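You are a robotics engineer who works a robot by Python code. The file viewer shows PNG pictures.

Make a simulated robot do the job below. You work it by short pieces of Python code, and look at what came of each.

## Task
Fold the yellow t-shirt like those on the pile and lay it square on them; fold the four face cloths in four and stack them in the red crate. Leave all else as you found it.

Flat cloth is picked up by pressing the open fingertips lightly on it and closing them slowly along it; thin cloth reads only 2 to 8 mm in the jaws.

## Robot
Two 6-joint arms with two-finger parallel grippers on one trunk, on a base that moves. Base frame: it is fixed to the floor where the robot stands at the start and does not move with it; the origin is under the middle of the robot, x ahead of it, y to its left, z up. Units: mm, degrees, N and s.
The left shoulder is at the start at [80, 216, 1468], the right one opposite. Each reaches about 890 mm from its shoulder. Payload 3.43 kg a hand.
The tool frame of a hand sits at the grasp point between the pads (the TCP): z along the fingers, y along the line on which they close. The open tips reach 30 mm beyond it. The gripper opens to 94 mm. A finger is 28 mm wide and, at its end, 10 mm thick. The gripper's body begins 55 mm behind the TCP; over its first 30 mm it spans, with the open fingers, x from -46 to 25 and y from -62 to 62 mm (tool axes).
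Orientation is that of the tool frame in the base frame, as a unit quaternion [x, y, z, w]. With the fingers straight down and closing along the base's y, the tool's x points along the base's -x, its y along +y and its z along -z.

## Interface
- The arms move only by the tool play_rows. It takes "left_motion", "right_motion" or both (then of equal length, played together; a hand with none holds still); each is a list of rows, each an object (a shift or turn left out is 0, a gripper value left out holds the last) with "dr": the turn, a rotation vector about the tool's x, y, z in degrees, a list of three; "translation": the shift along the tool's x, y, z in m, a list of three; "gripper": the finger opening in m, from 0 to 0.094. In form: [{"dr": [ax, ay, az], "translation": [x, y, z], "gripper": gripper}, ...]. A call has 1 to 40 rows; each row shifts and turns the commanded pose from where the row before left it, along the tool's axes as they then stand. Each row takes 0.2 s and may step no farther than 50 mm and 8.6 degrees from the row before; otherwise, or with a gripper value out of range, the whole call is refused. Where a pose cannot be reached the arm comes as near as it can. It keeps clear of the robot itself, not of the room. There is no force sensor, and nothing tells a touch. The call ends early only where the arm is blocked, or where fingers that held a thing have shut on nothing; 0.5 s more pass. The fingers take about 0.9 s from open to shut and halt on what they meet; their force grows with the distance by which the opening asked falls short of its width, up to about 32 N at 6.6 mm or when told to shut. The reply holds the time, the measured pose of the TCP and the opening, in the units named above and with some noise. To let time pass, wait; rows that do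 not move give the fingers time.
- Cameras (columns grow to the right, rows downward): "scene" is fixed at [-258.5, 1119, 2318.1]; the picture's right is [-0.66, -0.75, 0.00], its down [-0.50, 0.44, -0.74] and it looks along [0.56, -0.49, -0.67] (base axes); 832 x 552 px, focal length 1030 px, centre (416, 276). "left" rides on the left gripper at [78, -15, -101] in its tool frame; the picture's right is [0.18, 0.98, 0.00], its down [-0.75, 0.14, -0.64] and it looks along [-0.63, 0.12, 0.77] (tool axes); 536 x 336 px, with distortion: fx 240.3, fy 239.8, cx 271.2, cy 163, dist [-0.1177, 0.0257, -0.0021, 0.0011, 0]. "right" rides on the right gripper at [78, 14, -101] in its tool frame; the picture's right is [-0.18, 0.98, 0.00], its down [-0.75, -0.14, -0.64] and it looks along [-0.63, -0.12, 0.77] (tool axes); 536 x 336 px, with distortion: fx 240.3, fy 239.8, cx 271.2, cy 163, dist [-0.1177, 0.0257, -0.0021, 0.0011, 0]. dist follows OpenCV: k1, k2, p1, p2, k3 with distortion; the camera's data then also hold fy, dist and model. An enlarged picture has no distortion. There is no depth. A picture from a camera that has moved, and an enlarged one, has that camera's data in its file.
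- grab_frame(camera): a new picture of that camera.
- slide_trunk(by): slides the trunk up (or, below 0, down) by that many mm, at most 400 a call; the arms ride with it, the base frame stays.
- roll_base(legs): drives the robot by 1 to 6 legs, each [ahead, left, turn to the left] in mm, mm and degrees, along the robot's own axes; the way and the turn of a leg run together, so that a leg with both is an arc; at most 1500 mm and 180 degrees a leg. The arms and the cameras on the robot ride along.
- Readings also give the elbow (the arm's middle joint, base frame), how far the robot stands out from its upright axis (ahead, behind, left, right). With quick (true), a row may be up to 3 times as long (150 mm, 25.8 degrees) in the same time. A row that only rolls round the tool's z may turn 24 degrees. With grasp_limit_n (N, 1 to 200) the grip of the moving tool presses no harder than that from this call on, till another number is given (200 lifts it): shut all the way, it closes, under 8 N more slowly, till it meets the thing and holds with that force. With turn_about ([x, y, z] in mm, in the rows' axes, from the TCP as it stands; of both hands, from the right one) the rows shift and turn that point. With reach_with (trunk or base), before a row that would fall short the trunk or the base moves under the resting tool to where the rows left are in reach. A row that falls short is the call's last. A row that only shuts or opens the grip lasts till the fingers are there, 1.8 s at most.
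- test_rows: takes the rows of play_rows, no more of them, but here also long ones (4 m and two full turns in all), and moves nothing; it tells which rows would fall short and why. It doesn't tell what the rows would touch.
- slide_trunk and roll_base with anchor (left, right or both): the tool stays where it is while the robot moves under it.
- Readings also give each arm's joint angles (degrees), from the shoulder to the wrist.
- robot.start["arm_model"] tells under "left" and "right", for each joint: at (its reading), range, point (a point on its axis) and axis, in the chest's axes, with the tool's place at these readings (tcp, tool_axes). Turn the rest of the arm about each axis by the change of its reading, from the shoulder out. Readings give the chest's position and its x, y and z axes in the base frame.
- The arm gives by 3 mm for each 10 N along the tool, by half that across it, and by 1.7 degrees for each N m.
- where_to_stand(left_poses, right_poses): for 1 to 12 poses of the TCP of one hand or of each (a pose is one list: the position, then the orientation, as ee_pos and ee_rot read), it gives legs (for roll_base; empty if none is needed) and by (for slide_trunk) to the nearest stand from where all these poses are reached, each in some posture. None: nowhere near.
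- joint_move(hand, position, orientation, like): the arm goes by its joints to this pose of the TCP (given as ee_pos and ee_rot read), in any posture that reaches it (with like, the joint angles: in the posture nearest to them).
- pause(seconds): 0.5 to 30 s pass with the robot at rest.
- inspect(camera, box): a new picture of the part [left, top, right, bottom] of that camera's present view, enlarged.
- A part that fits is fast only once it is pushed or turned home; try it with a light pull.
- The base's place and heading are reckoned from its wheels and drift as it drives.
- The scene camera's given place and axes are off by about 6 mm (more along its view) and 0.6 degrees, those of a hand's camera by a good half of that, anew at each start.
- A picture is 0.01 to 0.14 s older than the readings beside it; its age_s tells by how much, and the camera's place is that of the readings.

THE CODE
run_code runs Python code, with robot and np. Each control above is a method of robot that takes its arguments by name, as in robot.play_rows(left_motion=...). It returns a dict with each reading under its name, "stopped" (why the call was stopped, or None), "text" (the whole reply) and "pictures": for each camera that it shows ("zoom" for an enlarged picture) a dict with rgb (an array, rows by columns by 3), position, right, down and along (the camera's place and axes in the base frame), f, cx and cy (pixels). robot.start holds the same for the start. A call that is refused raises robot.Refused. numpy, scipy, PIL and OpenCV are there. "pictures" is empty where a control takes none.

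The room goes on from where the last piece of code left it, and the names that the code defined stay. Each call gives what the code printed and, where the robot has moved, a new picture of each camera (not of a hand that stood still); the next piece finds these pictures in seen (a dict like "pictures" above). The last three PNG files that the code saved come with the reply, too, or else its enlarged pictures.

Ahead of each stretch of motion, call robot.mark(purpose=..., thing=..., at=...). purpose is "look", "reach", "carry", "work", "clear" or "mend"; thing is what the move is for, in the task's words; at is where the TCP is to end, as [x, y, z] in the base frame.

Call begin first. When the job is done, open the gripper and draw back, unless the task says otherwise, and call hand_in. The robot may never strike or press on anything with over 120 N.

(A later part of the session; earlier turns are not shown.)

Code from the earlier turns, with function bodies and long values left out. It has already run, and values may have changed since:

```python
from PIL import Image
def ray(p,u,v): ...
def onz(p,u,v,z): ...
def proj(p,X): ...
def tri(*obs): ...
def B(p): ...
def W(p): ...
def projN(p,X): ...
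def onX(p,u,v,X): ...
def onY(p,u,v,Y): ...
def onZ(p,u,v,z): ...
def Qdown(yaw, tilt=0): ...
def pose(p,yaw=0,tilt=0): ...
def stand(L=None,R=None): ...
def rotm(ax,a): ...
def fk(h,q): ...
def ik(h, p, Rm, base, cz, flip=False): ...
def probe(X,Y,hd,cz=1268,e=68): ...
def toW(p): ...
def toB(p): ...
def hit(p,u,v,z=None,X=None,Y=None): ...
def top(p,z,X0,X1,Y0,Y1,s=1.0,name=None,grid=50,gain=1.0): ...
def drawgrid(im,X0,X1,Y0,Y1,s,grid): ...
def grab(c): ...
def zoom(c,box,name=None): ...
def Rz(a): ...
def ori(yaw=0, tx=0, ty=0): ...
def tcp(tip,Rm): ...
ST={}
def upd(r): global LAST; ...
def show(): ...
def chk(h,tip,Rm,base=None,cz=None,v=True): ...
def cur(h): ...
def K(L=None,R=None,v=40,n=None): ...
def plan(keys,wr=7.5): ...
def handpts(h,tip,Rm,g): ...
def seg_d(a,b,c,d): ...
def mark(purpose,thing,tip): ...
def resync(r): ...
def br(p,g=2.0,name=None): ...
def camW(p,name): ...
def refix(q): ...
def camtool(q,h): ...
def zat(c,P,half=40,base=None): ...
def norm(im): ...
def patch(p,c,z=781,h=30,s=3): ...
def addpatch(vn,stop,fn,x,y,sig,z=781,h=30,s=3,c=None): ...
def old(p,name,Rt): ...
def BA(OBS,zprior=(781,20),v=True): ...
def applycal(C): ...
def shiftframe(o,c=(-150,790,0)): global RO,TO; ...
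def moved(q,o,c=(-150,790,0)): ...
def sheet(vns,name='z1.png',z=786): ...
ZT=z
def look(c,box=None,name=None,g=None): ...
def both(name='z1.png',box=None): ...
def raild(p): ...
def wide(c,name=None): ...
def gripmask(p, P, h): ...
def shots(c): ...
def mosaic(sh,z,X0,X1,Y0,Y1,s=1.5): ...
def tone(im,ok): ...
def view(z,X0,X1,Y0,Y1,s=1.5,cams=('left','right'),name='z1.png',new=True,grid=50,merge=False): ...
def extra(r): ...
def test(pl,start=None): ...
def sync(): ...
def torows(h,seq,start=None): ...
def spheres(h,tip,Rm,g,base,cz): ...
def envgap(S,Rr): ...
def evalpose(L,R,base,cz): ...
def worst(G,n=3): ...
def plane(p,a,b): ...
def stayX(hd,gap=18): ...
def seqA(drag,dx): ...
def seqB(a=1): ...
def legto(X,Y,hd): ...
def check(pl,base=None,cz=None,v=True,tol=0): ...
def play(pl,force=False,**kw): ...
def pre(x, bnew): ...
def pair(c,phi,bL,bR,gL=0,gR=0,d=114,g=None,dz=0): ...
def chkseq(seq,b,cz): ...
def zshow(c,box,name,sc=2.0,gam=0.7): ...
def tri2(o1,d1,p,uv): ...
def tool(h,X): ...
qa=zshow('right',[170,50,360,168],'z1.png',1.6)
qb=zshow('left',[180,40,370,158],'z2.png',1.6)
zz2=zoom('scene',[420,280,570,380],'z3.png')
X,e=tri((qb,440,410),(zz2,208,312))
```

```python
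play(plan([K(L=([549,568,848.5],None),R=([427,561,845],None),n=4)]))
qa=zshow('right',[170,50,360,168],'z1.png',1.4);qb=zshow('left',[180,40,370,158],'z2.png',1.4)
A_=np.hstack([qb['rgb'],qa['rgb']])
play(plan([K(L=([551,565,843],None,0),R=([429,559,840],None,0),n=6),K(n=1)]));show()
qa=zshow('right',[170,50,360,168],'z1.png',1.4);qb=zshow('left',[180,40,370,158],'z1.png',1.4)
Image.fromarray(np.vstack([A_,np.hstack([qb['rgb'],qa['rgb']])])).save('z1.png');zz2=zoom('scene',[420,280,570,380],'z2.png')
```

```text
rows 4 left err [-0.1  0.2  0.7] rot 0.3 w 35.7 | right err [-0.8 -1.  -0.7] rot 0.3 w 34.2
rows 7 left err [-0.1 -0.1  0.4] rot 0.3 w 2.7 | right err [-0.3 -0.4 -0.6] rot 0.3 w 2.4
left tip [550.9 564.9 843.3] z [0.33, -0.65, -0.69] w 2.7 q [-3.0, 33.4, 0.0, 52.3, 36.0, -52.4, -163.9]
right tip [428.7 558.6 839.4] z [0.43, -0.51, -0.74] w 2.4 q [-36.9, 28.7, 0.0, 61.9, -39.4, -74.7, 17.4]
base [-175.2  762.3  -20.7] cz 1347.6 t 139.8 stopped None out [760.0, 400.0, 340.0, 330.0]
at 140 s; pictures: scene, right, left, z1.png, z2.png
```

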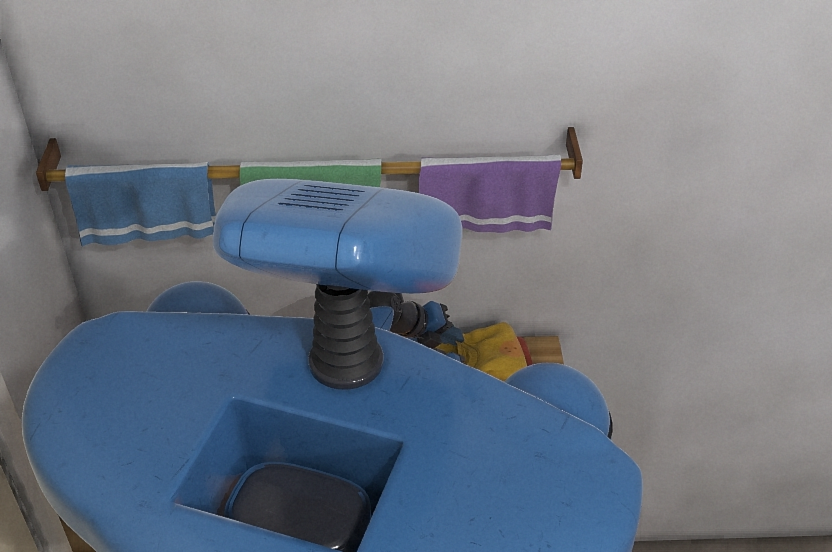

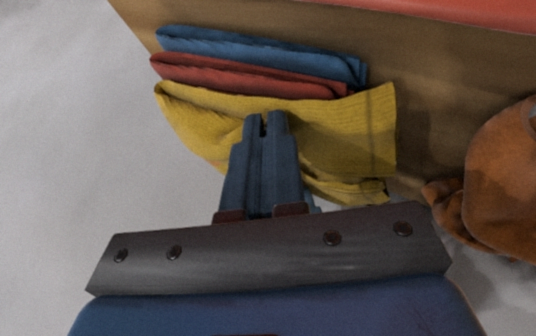

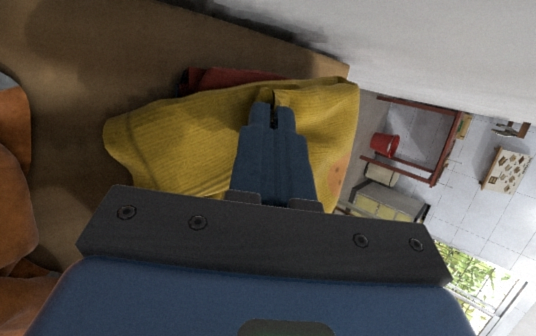

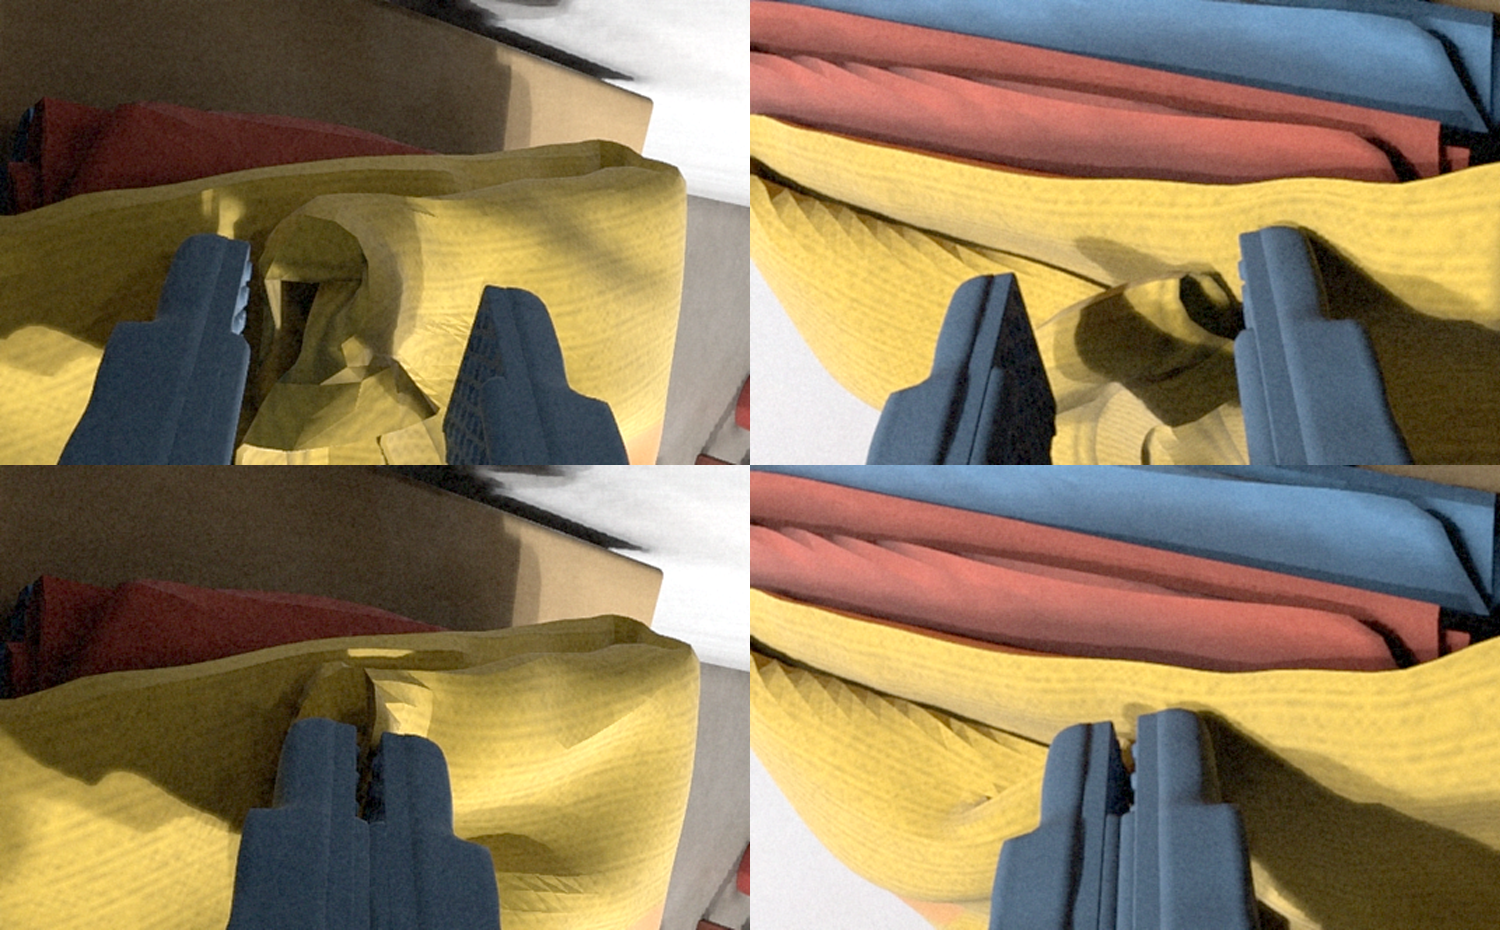

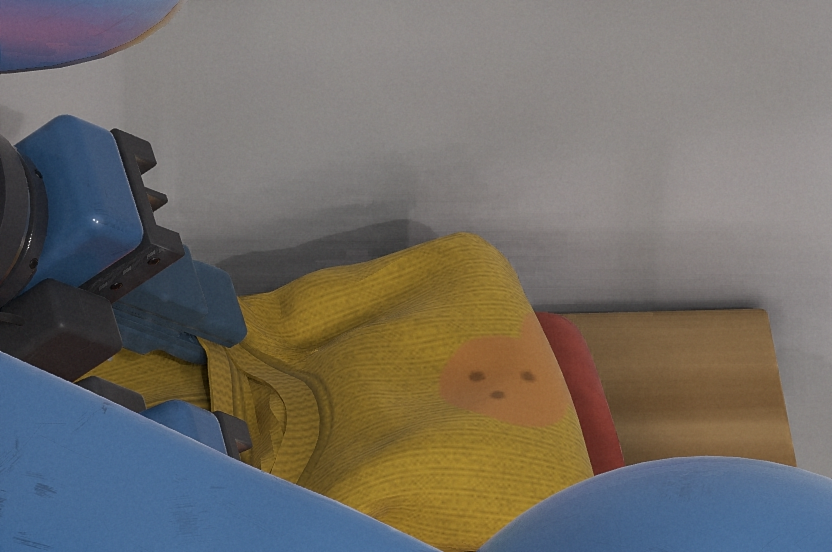

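```python
mark('work','yellow t-shirt',[551,628,842])
keys=[K(L=([551,585,866],ori(-174,21,-40)),R=([428,579,863],ori(4,27,-29)),n=3),K(L=([552,622,856],ori(-172,21,-38)),R=([427,617,853],ori(4,26,-26)),n=4)]
pl=plan(keys);check(pl);play(pl);show()
qa=zshow('right',[100,5,400,190],'z1.png',1.6);qb=zshow('left',[130,30,400,198],'z2.png',1.6);zz2=zoom('scene',[420,280,570,380],'z3.png')
```

```text
rows 7 [('lwall', (6, 0)), ('arms', (13, 6)), ('llim', (29, 0)), ('rcrate', (42, 0)), ('lcloths', (64, 4))] issues 0 []
rows 7 left err [-0.2  0.2  0.3] rot 0.2 w 2.7 | right err [-0.3 -0.6 -0.6] rot 0.3 w 2.4
left tip [551.8 622.3 856.3] z [0.33, -0.6, -0.73] w 2.7 q [1.5, 29.1, 0.0, 63.8, 31.3, -61.8, -160.1]
right tip [426.7 616.2 852.4] z [0.42, -0.43, -0.8] w 2.4 q [-40.8, 30.8, 0.0, 63.2, -34.0, -78.8, 18.4]
base [-175.2  762.3  -20.7] cz 1347.6 t 141.9 stopped None out [740.0, 400.0, 340.0, 330.0]
at 142 s; pictures: scene, right, left, z1.png, z2.png, z3.png
```

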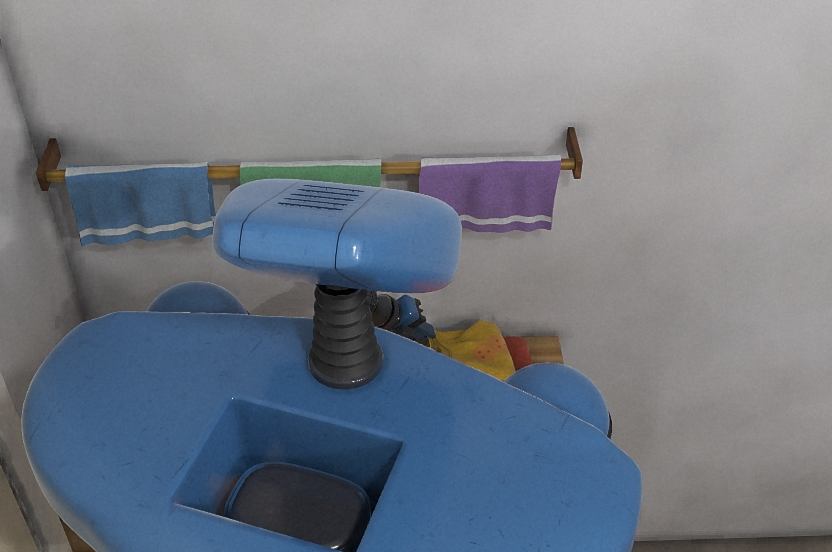

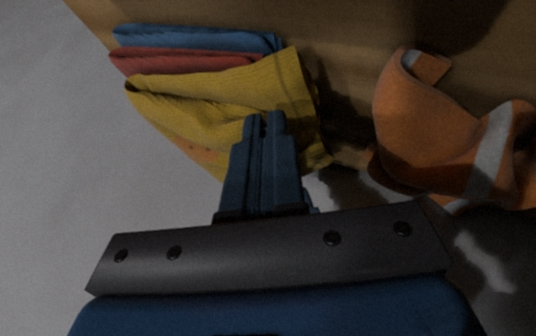

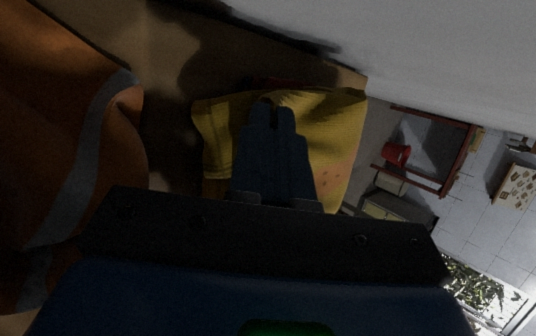

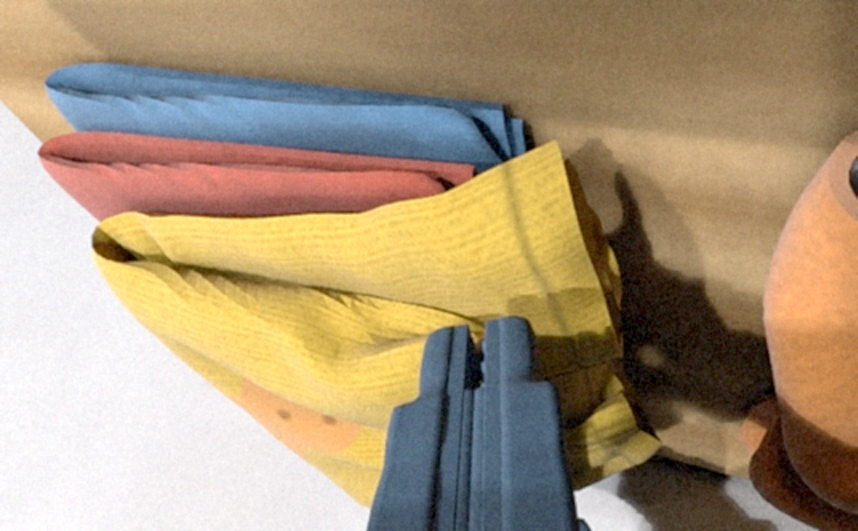

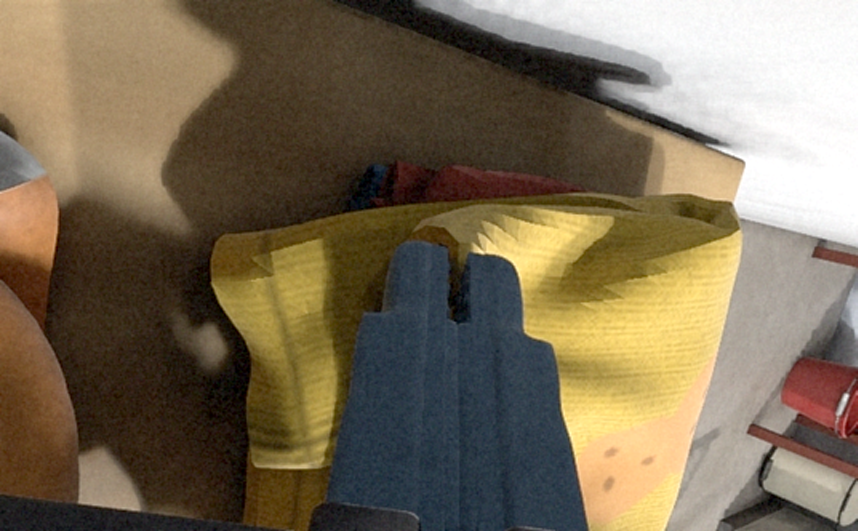

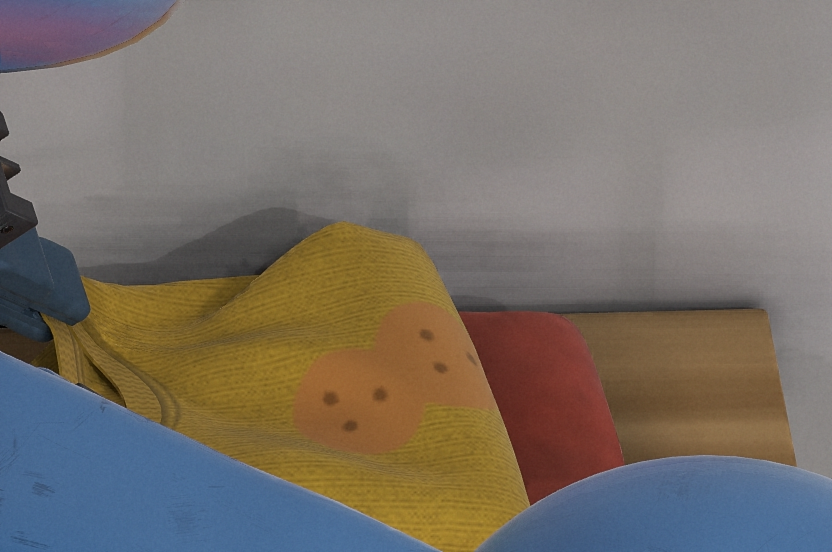

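```python
print('hem far',tri((qb,213,268),(qa,660,442)))
print('hem near',[hit(qa,556,141,z=z_) for z_ in (815,825)],'hem near inner',hit(qa,620,360,z=830))
print('fold near',[hit(qa,92,240,z=z_) for z_ in (825,832)])
print('red fold near',[hit(qa,39,152,z=z_) for z_ in (805,810)],'red hem',hit(qa,473,165,z=808))
print('eye',tri((qb,612,452),(qa,329,420),(zz2,331,398)),tri((qb,648,460),(zz2,380,395)))
print('bump',[hit(zz2,343,222,X=x) for x in (545,560,575)],[hit(qb,738,232,X=x) for x in (560,575)])
print('fold far',tri((qb,738,215),(zz2,420,245)))
view(835,380,620,400,690,2.4,grid=20)
```

```text
hem far (array([547.4, 646.9, 803.6]), [0.0, 0.0])
hem near [array([391.6, 623.4, 815. ]), array([382.7, 628.2, 825. ])] hem near inner [446.  640.5 830. ]
fold near [array([454.4, 420.4, 825. ]), array([442.7, 439.5, 832. ])]
red fold near [array([432.4, 398.4, 805. ]), array([426.6, 410.6, 810. ])] red hem [407.7 596.7 808. ]
eye (array([503.4, 525.8, 852.4]), [0.4, 0.3, 0.6]) (array([499.8, 508.8, 857.3]), [0.3, 0.3])
bump [array([545. , 519.6, 900.4]), array([560. , 517.7, 885.7]), array([575. , 515.8, 871. ])] [array([  560. , -1225.4,    67.7]), array([575. , 140.4, 693.5])]
fold far (array([583.9, 485.6, 849.6]), [0.2, 0.2])
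at 142 s; pictures: z1.png
```

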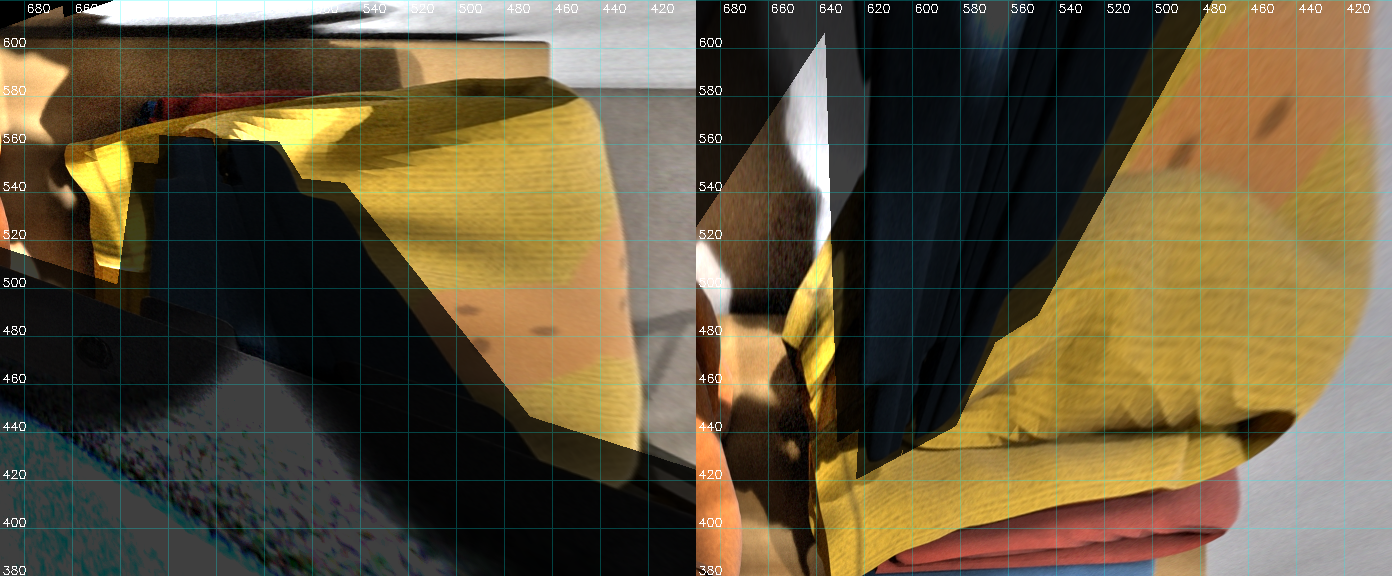

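```python
keys=[K(L=([540,640,846],ori(-170,21,-38)),R=([416,622,843],ori(8,26,-26)),n=3),K(L=([539,643,838],None),R=([415,624,837],None),n=1),K(L=(None,None,16),R=(None,None,16),n=1),K(n=2)]
pl=plan(keys);check(pl);play(pl)
mark('clear','yellow t-shirt',[520,690,920])
keys=[K(L=([532,672,846],None),R=([410,652,845],None),n=3),K(L=([520,690,915],ori(-160,20,-25)),R=([405,640,915],ori(20,22,-8)),n=3),
      K(L=([470,720,960],ori(-120,15,-5)),R=([400,480,950],ori(55,20,10),40),n=6)]
pl=plan(keys);check(pl);play(pl);show()
view(835,380,620,390,690,2.4,grid=20);zz2=zoom('scene',[400,280,580,400],'z3.png')
```

```text
rows 7 [('lwall', (13, 0)), ('arms', (17, 0)), ('llim', (34, 6)), ('rcrate', (38, 6)), ('lcloths', (73, 0))] issues 0 []
rows 7 left err [-0.6  0.2 -0.2] rot 0.1 w 15.6 | right err [-0.6 -0.4 -1.1] rot 0.2 w 16.2
rows 12 [('arms', (15, 1)), ('llim', (20, 11)), ('lwall', (22, 0)), ('lcloths', (22, 9)), ('rcrate', (38, 0))] issues 0 []
rows 12 left err [-0.2  0.  -0.3] rot 0.4 w 15.6 | right err [ 0.1  0.4 -0.5] rot 0.4 w 40.5
left tip [469.9 720.1 959.7] z [0.26, -0.09, -0.96] w 15.6 q [-3.7, 26.0, 0.0, 98.2, -1.8, -108.4, -96.1]
right tip [400.2 480.3 949.5] z [0.34, 0.17, -0.92] w 40.5 q [-10.1, 28.9, 0.0, 89.5, 13.4, -99.8, -61.4]
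base [-175.1  763.1  -20.7] cz 1347.6 t 146.5 stopped None out [670.0, 400.0, 340.0, 330.0]
at 147 s; pictures: scene, right, left, z1.png, z3.png
```

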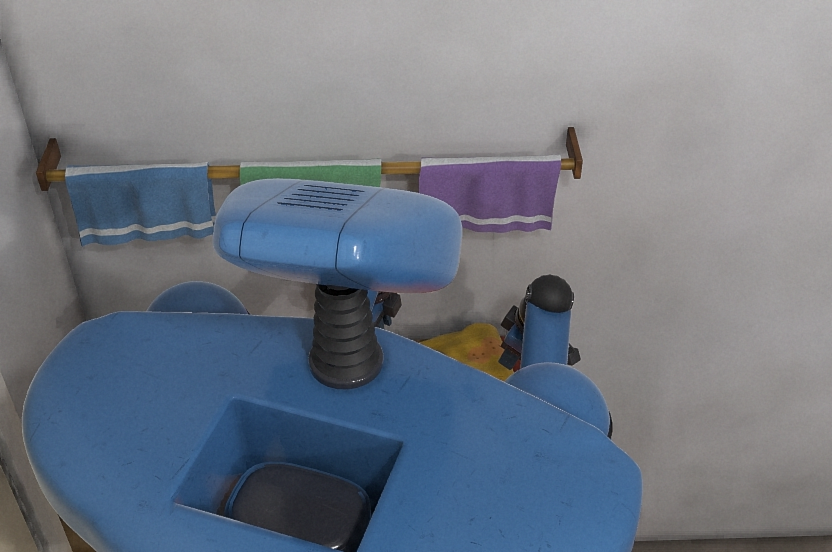

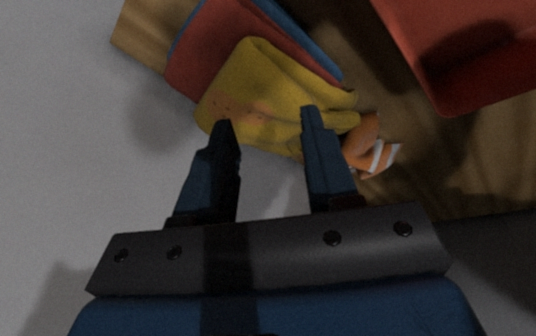

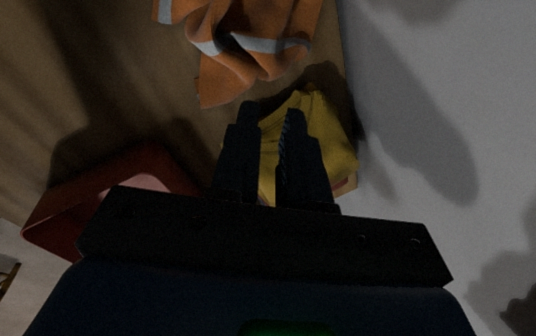

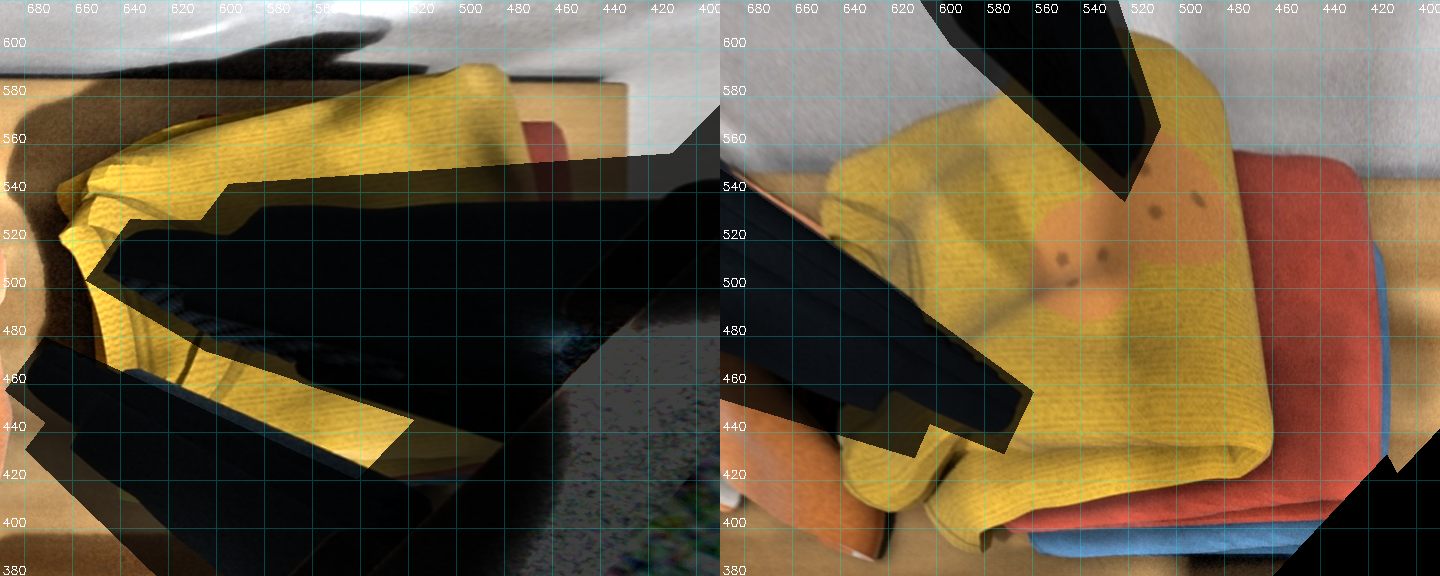

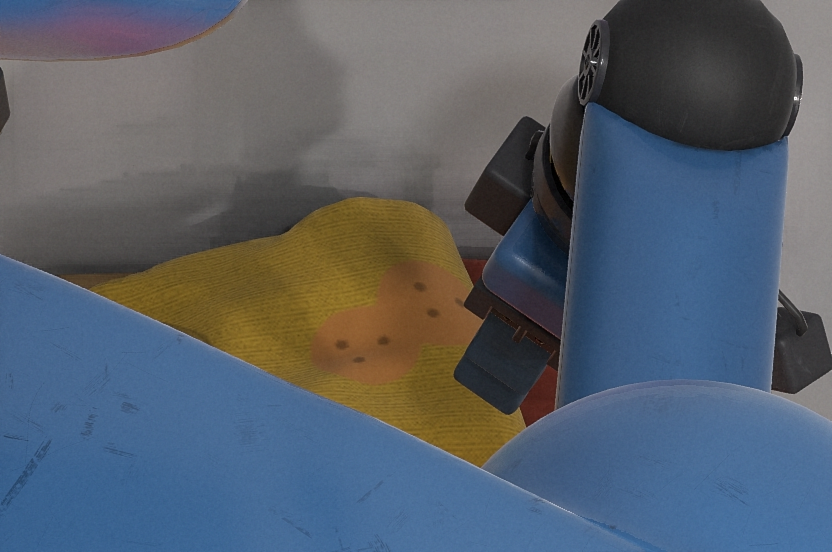

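```python
def leggap(b):
    g=1e9
    for lx,ly in [(x,y) for x in(55,100) for y in(365,412,1232,1280)]:
        p=Rz(-b[2])@np.array([lx-b[0],ly-b[1],0]);q=np.abs(p[:2])-[270-80,280-80]
        g=min(g,np.linalg.norm(np.maximum(q,0))+min(q.max(),0)-80)
    return g
Lp=cur('left')
def rseq(be,ga): return [([520,486,853],ori(7,ga,be),44),([514,432,838],ori(3,ga,be),4),([512,400,850],ori(3,ga,be),20),([560,470,835],ori(0,25,15),4)]
res=[]
for be,ga in ((55,15),(55,25)):
  for by in (560,600,640,680,720):
    for hd in (10,0,-10,-20,-30):
        bx=round(stayX(hd))
        while leggap((bx,by,hd))<20: bx-=5
        for cz in (1150,1200,1250,1300):
            b=(bx,by,hd);Lq=(Rz(hd)@np.array([450,250,0])+[bx,by,cz-350],ori(hd-90,20),16)
            w=[worst({k:v for k,v in evalpose(Lq,R,b,cz).items() if k[0]=='r'},1)[0]+(i,) for i,R in enumerate(rseq(be,ga))]
            res.append((min(x[1] for x in w),be,ga,b,cz,sorted(w,key=lambda x:x[1])[:3]))
for x in sorted(res,reverse=True)[:16]: print(x)
```

```text
(49, 55, 15, (-166, 680, 10), 1300, [('rwall', 49, 3), ('rlim', 54, 2), ('rtable', 57, 1)])
(49, 55, 15, (-239, 600, 0), 1150, [('rwall', 49, 3), ('rext', 56, 2), ('rtable', 57, 1)])
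(49, 55, 15, (-239, 560, 0), 1150, [('rwall', 49, 3), ('rtable', 57, 1), ('rwall', 62, 0)])
(49, 55, 15, (-266, 600, 10), 1150, [('rwall', 49, 3), ('rtable', 57, 1), ('rlim', 58, 2)])
(49, 55, 15, (-266, 560, 10), 1200, [('rwall', 49, 3), ('rext', 54, 2), ('rext', 56, 1)])
(49, 55, 15, (-266, 560, 10), 1150, [('rwall', 49, 3), ('rtable', 57, 1), ('rcrate', 59, 0)])
(48, 55, 15, (-154, 720, 0), 1250, [('rlim', 48, 2), ('rwall', 49, 3), ('rlim', 53, 1)])
(48, 55, 15, (-216, 560, -10), 1150, [('rext', 48, 1), ('rext', 48, 2), ('rwall', 49, 3)])
(42, 55, 15, (-239, 560, 0), 1200, [('rext', 42, 1), ('rext', 43, 2), ('rwall', 49, 3)])
(42, 55, 15, (-246, 640, 10), 1200, [('rext', 42, 2), ('rwall', 49, 3), ('rext', 53, 1)])
(38, 55, 25, (-154, 720, 0), 1300, [('rcrate', 38, 0), ('rcrate', 38, 1), ('rext', 49, 2)])
(38, 55, 25, (-154, 720, 0), 1250, [('rcrate', 38, 0), ('rcrate', 38, 1), ('rwall', 49, 3)])
(38, 55, 25, (-166, 720, 10), 1300, [('rcrate', 38, 0), ('rcrate', 38, 1), ('rwall', 49, 3)])
(38, 55, 25, (-166, 720, 10), 1250, [('rcrate', 38, 0), ('rcrate', 38, 1), ('rlim', 48, 2)])
(38, 55, 25, (-166, 720, -10), 1200, [('rcrate', 38, 0), ('rcrate', 38, 1), ('rwall', 49, 3)])
(38, 55, 25, (-166, 680, 10), 1300, [('rcrate', 38, 0), ('rcrate', 38, 1), ('rwall', 49, 3)])
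at 147 s; pictures: none, as the robot has not moved
```

```python
mark('reach','yellow t-shirt',[520,486,853])
r=robot.roll_base(legs=[legto(-166,702,4)],anchor='right');resync(r);print(extra(r))
r=robot.slide_trunk(by=1290-ST['cz']);resync(r);show()
keys=[K(R=([480,450,895],ori(18,17,42),44)),K(R=([518,462,866],ori(7,15,55)),n=3)]
pl=plan(keys);check(pl);play(pl);show()
qa=zshow('right',[120,10,420,196],'z1.png',1.8);zz2=zoom('scene',[400,280,600,413],'z3.png')
```

```text
left tip [440.5 924.8 902.8] z [0.27, 0.03, -0.96] w 15.6 q [-3.7, 26.0, 0.0, 98.3, -1.8, -108.4, -96.2]
right tip [395.9 473.3 891.9] z [0.34, 0.17, -0.93] w 40.5 q [11.6, 13.4, 0.0, 113.9, 13.0, -108.3, -56.7]
base [-166.8  702.3    3.2] cz 1290.3 t 151.6 stopped None out [640.0, 380.0, 370.0, 370.0]
rows 11 [('rlim', (16, 1)), ('rcrate', (49, 0)), ('rwall', (64, 10)), ('rext', (78, 10)), ('rtable', (82, 10))] issues 0 []
rows 11 right err [-0.  -0.1 -0.1] rot 0.2 w 44.4
left tip [439.4 924.9 902.7] z [0.27, 0.03, -0.96] w 15.6 q [-3.7, 25.9, 0.0, 98.4, -1.7, -108.4, -96.2]
right tip [518.  461.9 865.9] z [0.22, 0.81, -0.54] w 44.4 q [25.3, 41.5, 0.0, 46.1, 56.7, -94.4, -28.2]
base [-167.2  702.3    3.2] cz 1290.3 t 154.5 stopped None out [690.0, 380.0, 370.0, 530.0]
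at 155 s; pictures: scene, right, left, z1.png, z3.png
```

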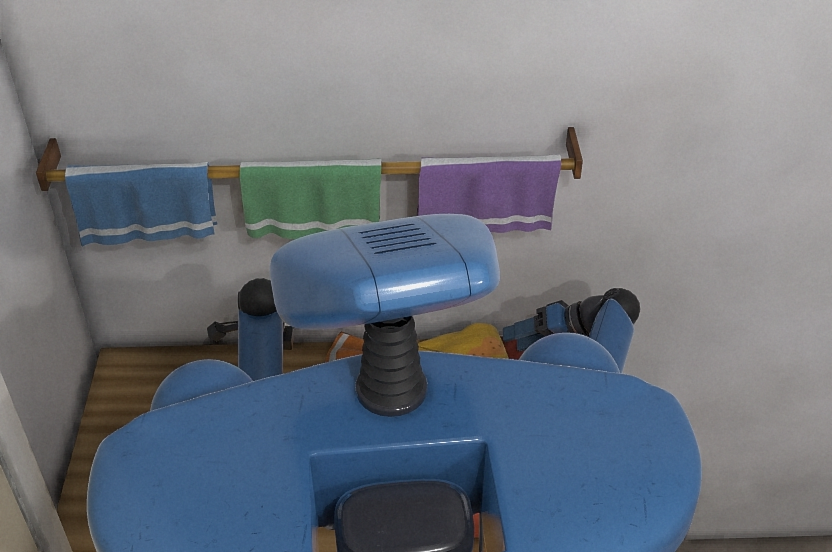

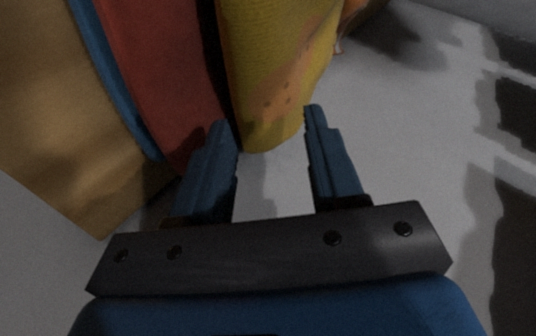

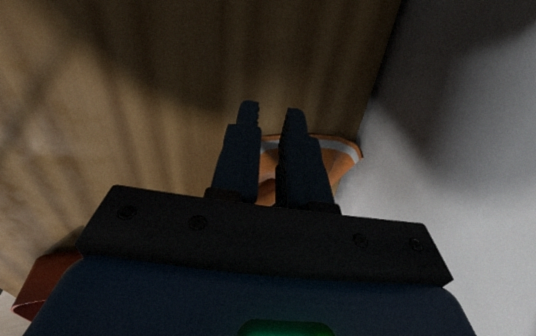

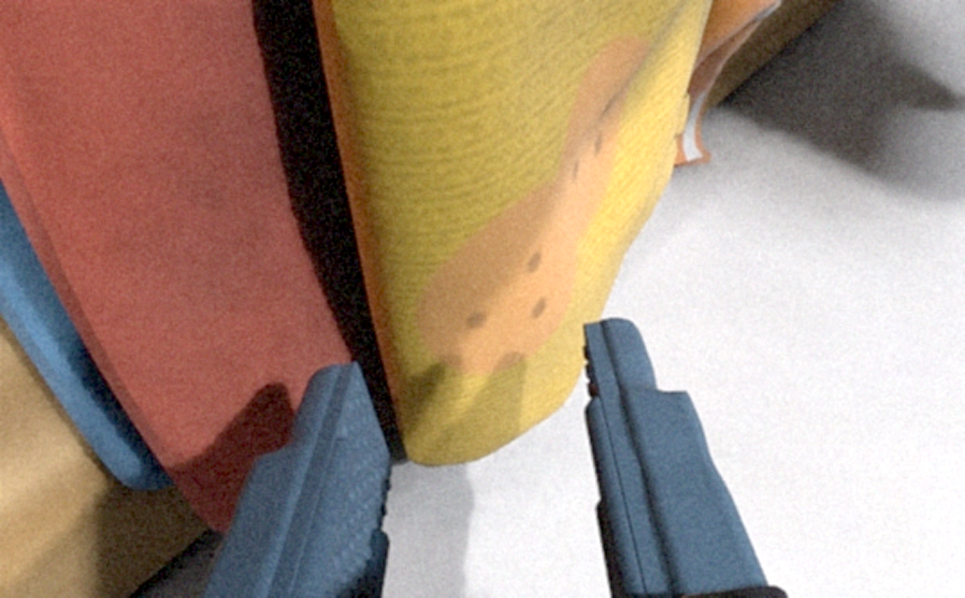

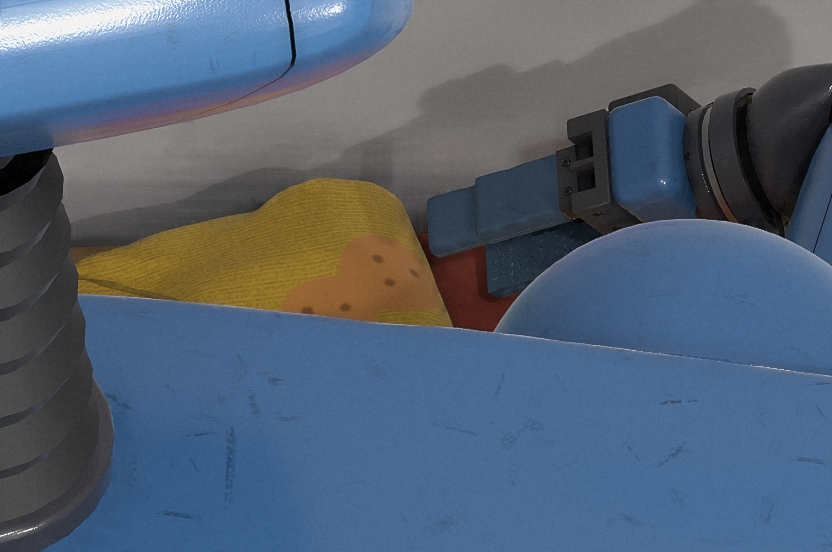

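```python
for a,b in [((476,320),(414,273)),((534,262),(389,282)),((540,307),(378,258))]:
    X,e=tri((qa,*a),(zz2,*b));print(X,e,'tool',tool('right',X))
pR=grab('right');print('table corner',hit(pR,102,240,z=ZT))
print('fold underside',[hit(qa,*uv,z=828) for uv in [(335,100),(370,270),(400,400)]])
print('shadow edge on red',[hit(qa,*uv,z=819) for uv in [(265,100),(300,240)]])
print('red edge',[hit(qa,*uv,z=810) for uv in [(0,180),(80,350),(165,470),(215,530)]])
print(qa['position'])
```

```text
[521.3 484.4 849. ] [1.4, 1.4] tool [ 3.3 -0.5 58.2]
[509.3 497.9 855.7] [1.4, 1.4] tool [13.1 15.4 62.7]
[524.2 501.9 856.9] [1.5, 1.5] tool [-1.3 15.1 68.6]
table corner [606.1 345.8 780.9]
fold underside [array([469. , 465.2, 828. ]), array([507.5, 470.5, 828. ]), array([555. , 478.2, 828. ])]
shadow edge on red [array([469. , 456.9, 819. ]), array([498.1, 459.5, 819. ])]
red edge [array([468.7, 412.6, 810. ]), array([500.7, 411.6, 810. ]), array([539.8, 416.1, 810. ]), array([570.2, 421.3, 810. ])]
[409.6 369.4 923.6]
at 155 s; pictures: none, as the robot has not moved
```

```python
shiftframe([5,1,0]);sync()
keys=[K(R=([524,472,853],None),n=2),K(R=([524,488,851.5],None),n=3)]
play(plan(keys))
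qa=zshow('right',[120,10,420,196],'z1.png',1.4)
mark('carry','yellow t-shirt',[518,432,838])
play(plan([K(R=([524,487,836],None,0),n=6),K(n=1)]));show()
qb=zshow('right',[120,10,420,196],'z1.png',1.4)
Image.fromarray(np.hstack([qa['rgb'],qb['rgb']])).save('z1.png');zz2=zoom('scene',[400,280,600,413],'z3.png')
```

```text
rows 5 right err [ 0.3  0.2 -0.6] rot 0.1 w 44.4
rows 7 right err [ 0.1 -0.2  0.5] rot 0.4 w 7.8
left tip [444.8 925.9 902.5] z [0.27, 0.03, -0.96] w 15.6 q [-3.7, 25.9, 0.0, 98.4, -1.7, -108.4, -96.2]
right tip [523.9 486.9 836.5] z [0.22, 0.81, -0.54] w 7.8 q [23.1, 41.3, 0.0, 41.2, 56.7, -90.0, -30.9]
base [-161.8  703.3    3.2] cz 1290.3 t 162.4 stopped None out [700.0, 380.0, 370.0, 500.0]
at 162 s; pictures: scene, right, z1.png, z3.png
```

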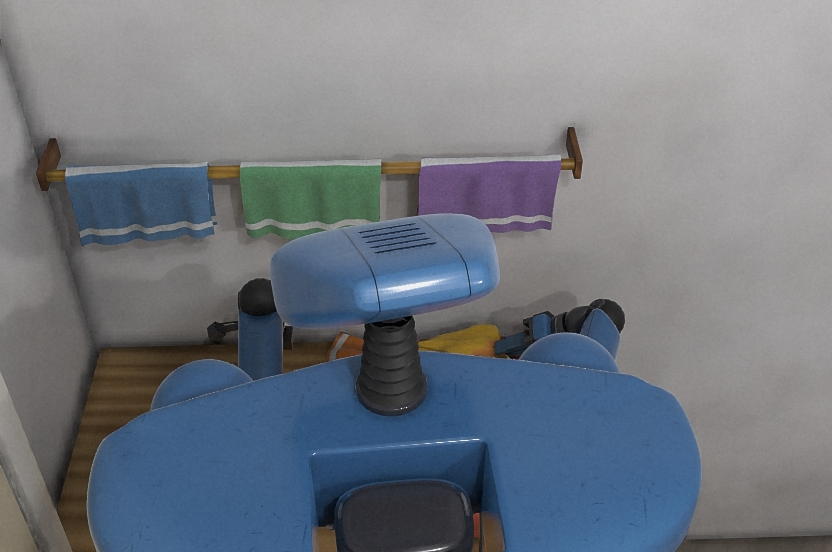

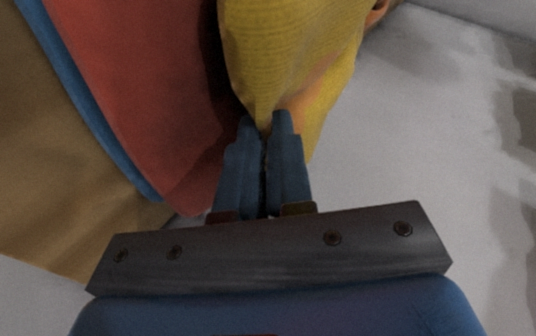

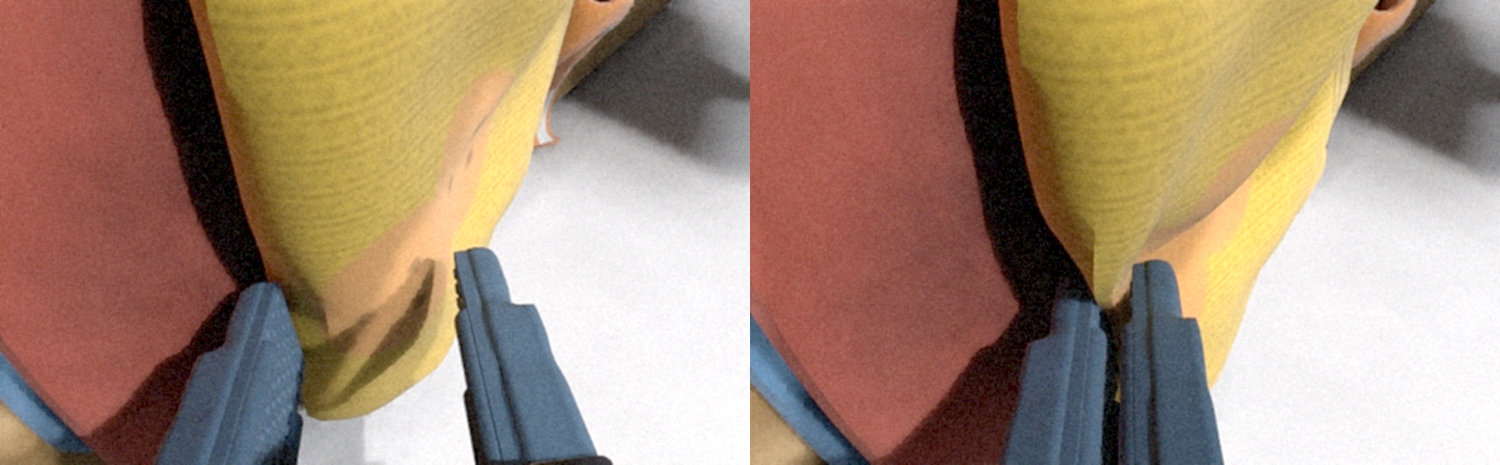

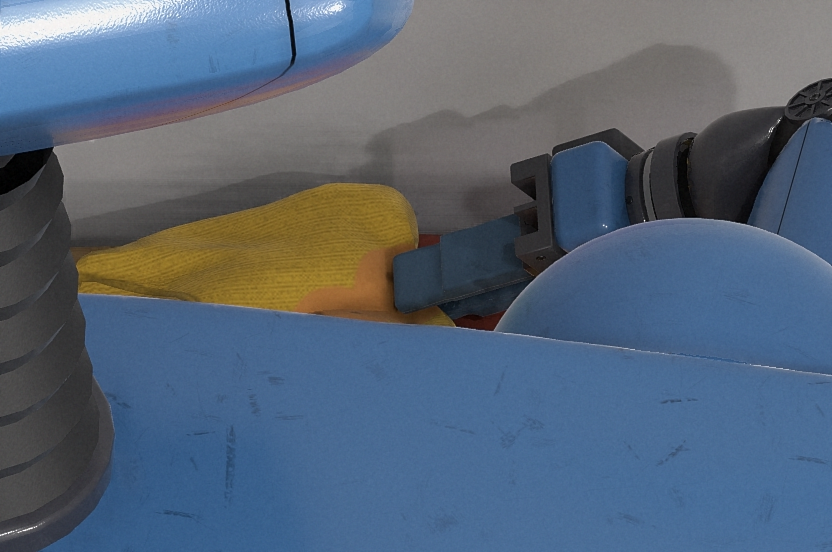

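```python
keys=[K(L=([480,680,950],ori(-90,14,-14),94),R=([519,436,838],ori(3,15,55)),n=7)]
pl=plan(keys);check(pl);play(pl);show()
view(828,380,620,380,690,2.4,grid=20);zz2=zoom('scene',[400,280,600,413],'z3.png')
```

```text
rows 7 [('llim', (17, 1)), ('lcloths', (31, 6)), ('rext', (35, 6)), ('rtable', (53, 2)), ('rcrate', (53, 0))] issues 0 []
rows 7 left err [ 0.7 -0.5 -0.5] rot 0.2 w 93.9 | right err [ 0.3 -0.1 -0.3] rot 0.3 w 7.5
left tip [480.8 679.5 949.5] z [0.24, -0.24, -0.94] w 93.9 q [-23.1, 39.9, 0.0, 81.7, 8.5, -103.3, -67.0]
right tip [519.2 435.8 837.6] z [0.22, 0.81, -0.55] w 7.5 q [27.9, 46.4, 0.0, 31.8, 55.7, -91.4, -33.4]
base [-161.5  703.2    3.2] cz 1290.3 t 164.4 stopped None out [700.0, 380.0, 370.0, 560.0]
at 164 s; pictures: scene, right, left, z1.png, z3.png
```

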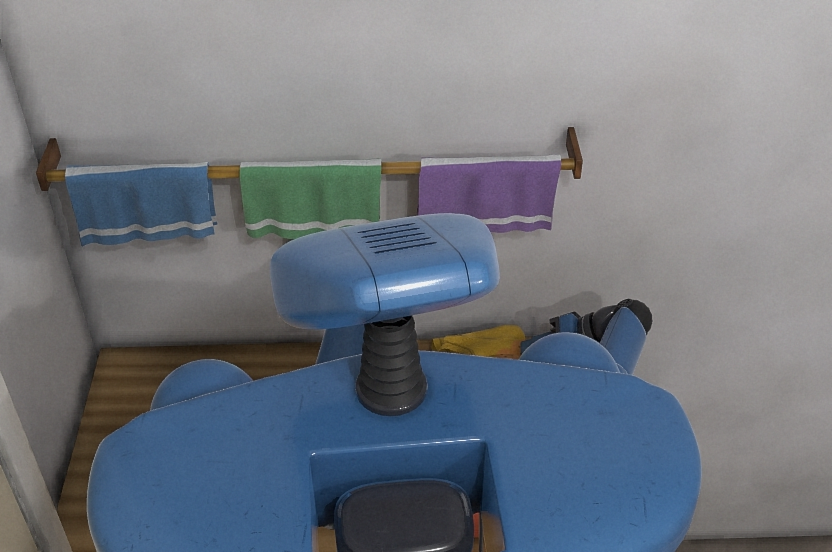

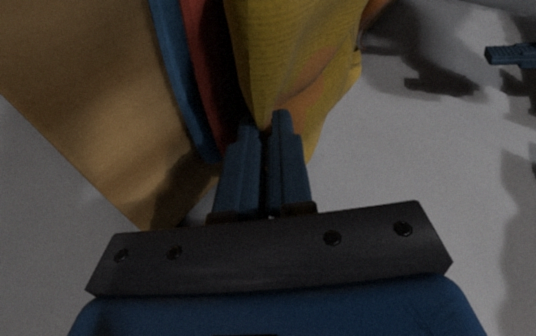

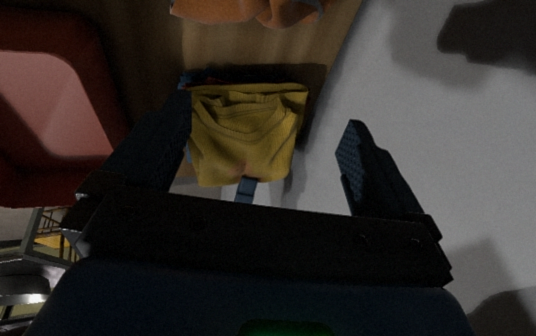

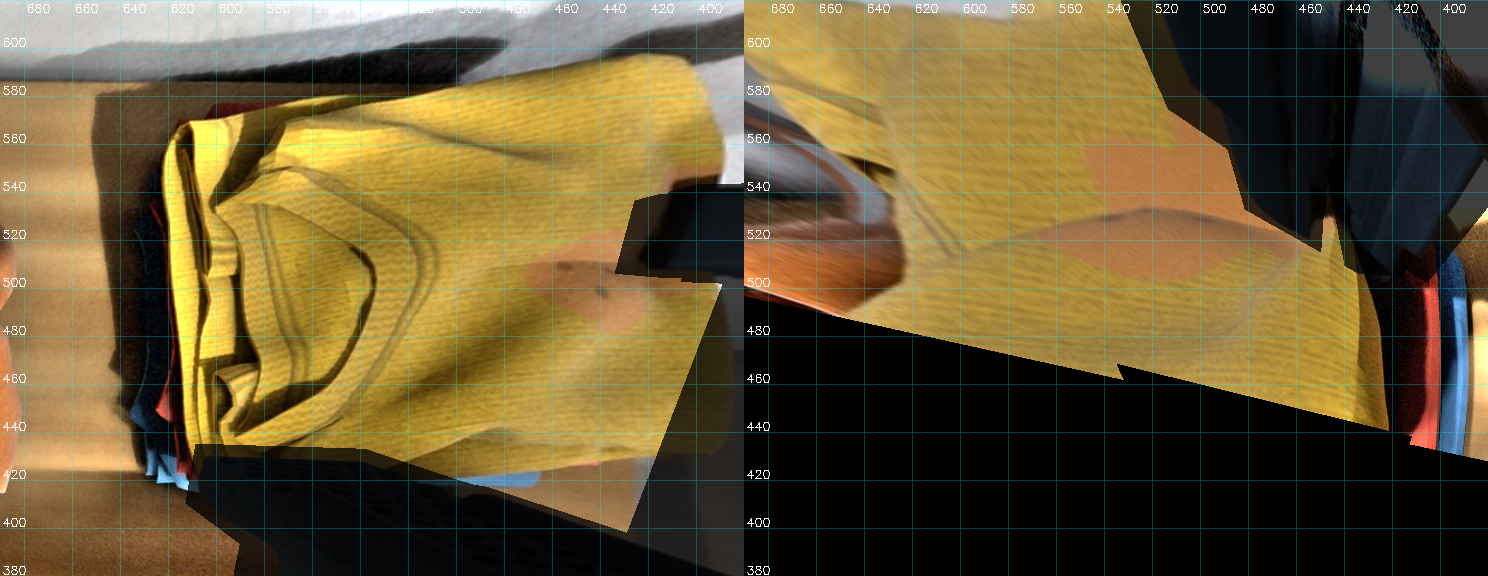

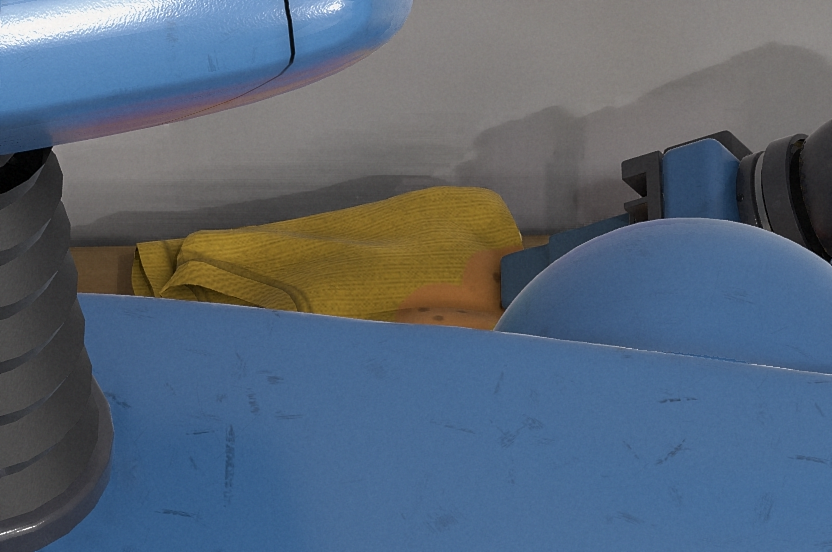

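```python
play(plan([K(R=([518,432,837],None),n=1),K(R=([518,432,840],None,16),n=1),K(n=2)]))
mark('clear','yellow t-shirt',[510,385,890])
play(plan([K(R=([514,408,846],None),n=3),K(R=([500,395,900],ori(20,18,40),30),n=3)]));show()
view(832,380,620,380,690,2.4,grid=20);zz2=zoom('scene',[400,280,600,413],'z3.png')
qa=zshow('right',[60,0,420,223],'z2.png',1.6)
```

```text
rows 4 right err [ 0.3 -0.3 -0.5] rot 0.4 w 15.6
rows 7 right err [ 0.1 -0.1 -0.8] rot 0.6 w 29.7
left tip [480.6 679.5 949.7] z [0.24, -0.24, -0.94] w 93.9 q [-23.1, 39.8, 0.0, 81.9, 8.6, -103.3, -67.0]
right tip [500.  394.9 899.1] z [0.28, 0.63, -0.72] w 29.7 q [29.2, 36.3, 0.0, 69.1, 45.0, -102.5, -34.2]
base [-161.4  703.1    3.2] cz 1290.3 t 167.4 stopped None out [700.0, 380.0, 370.0, 550.0]
at 167 s; pictures: scene, right, z1.png, z3.png, z2.png
```

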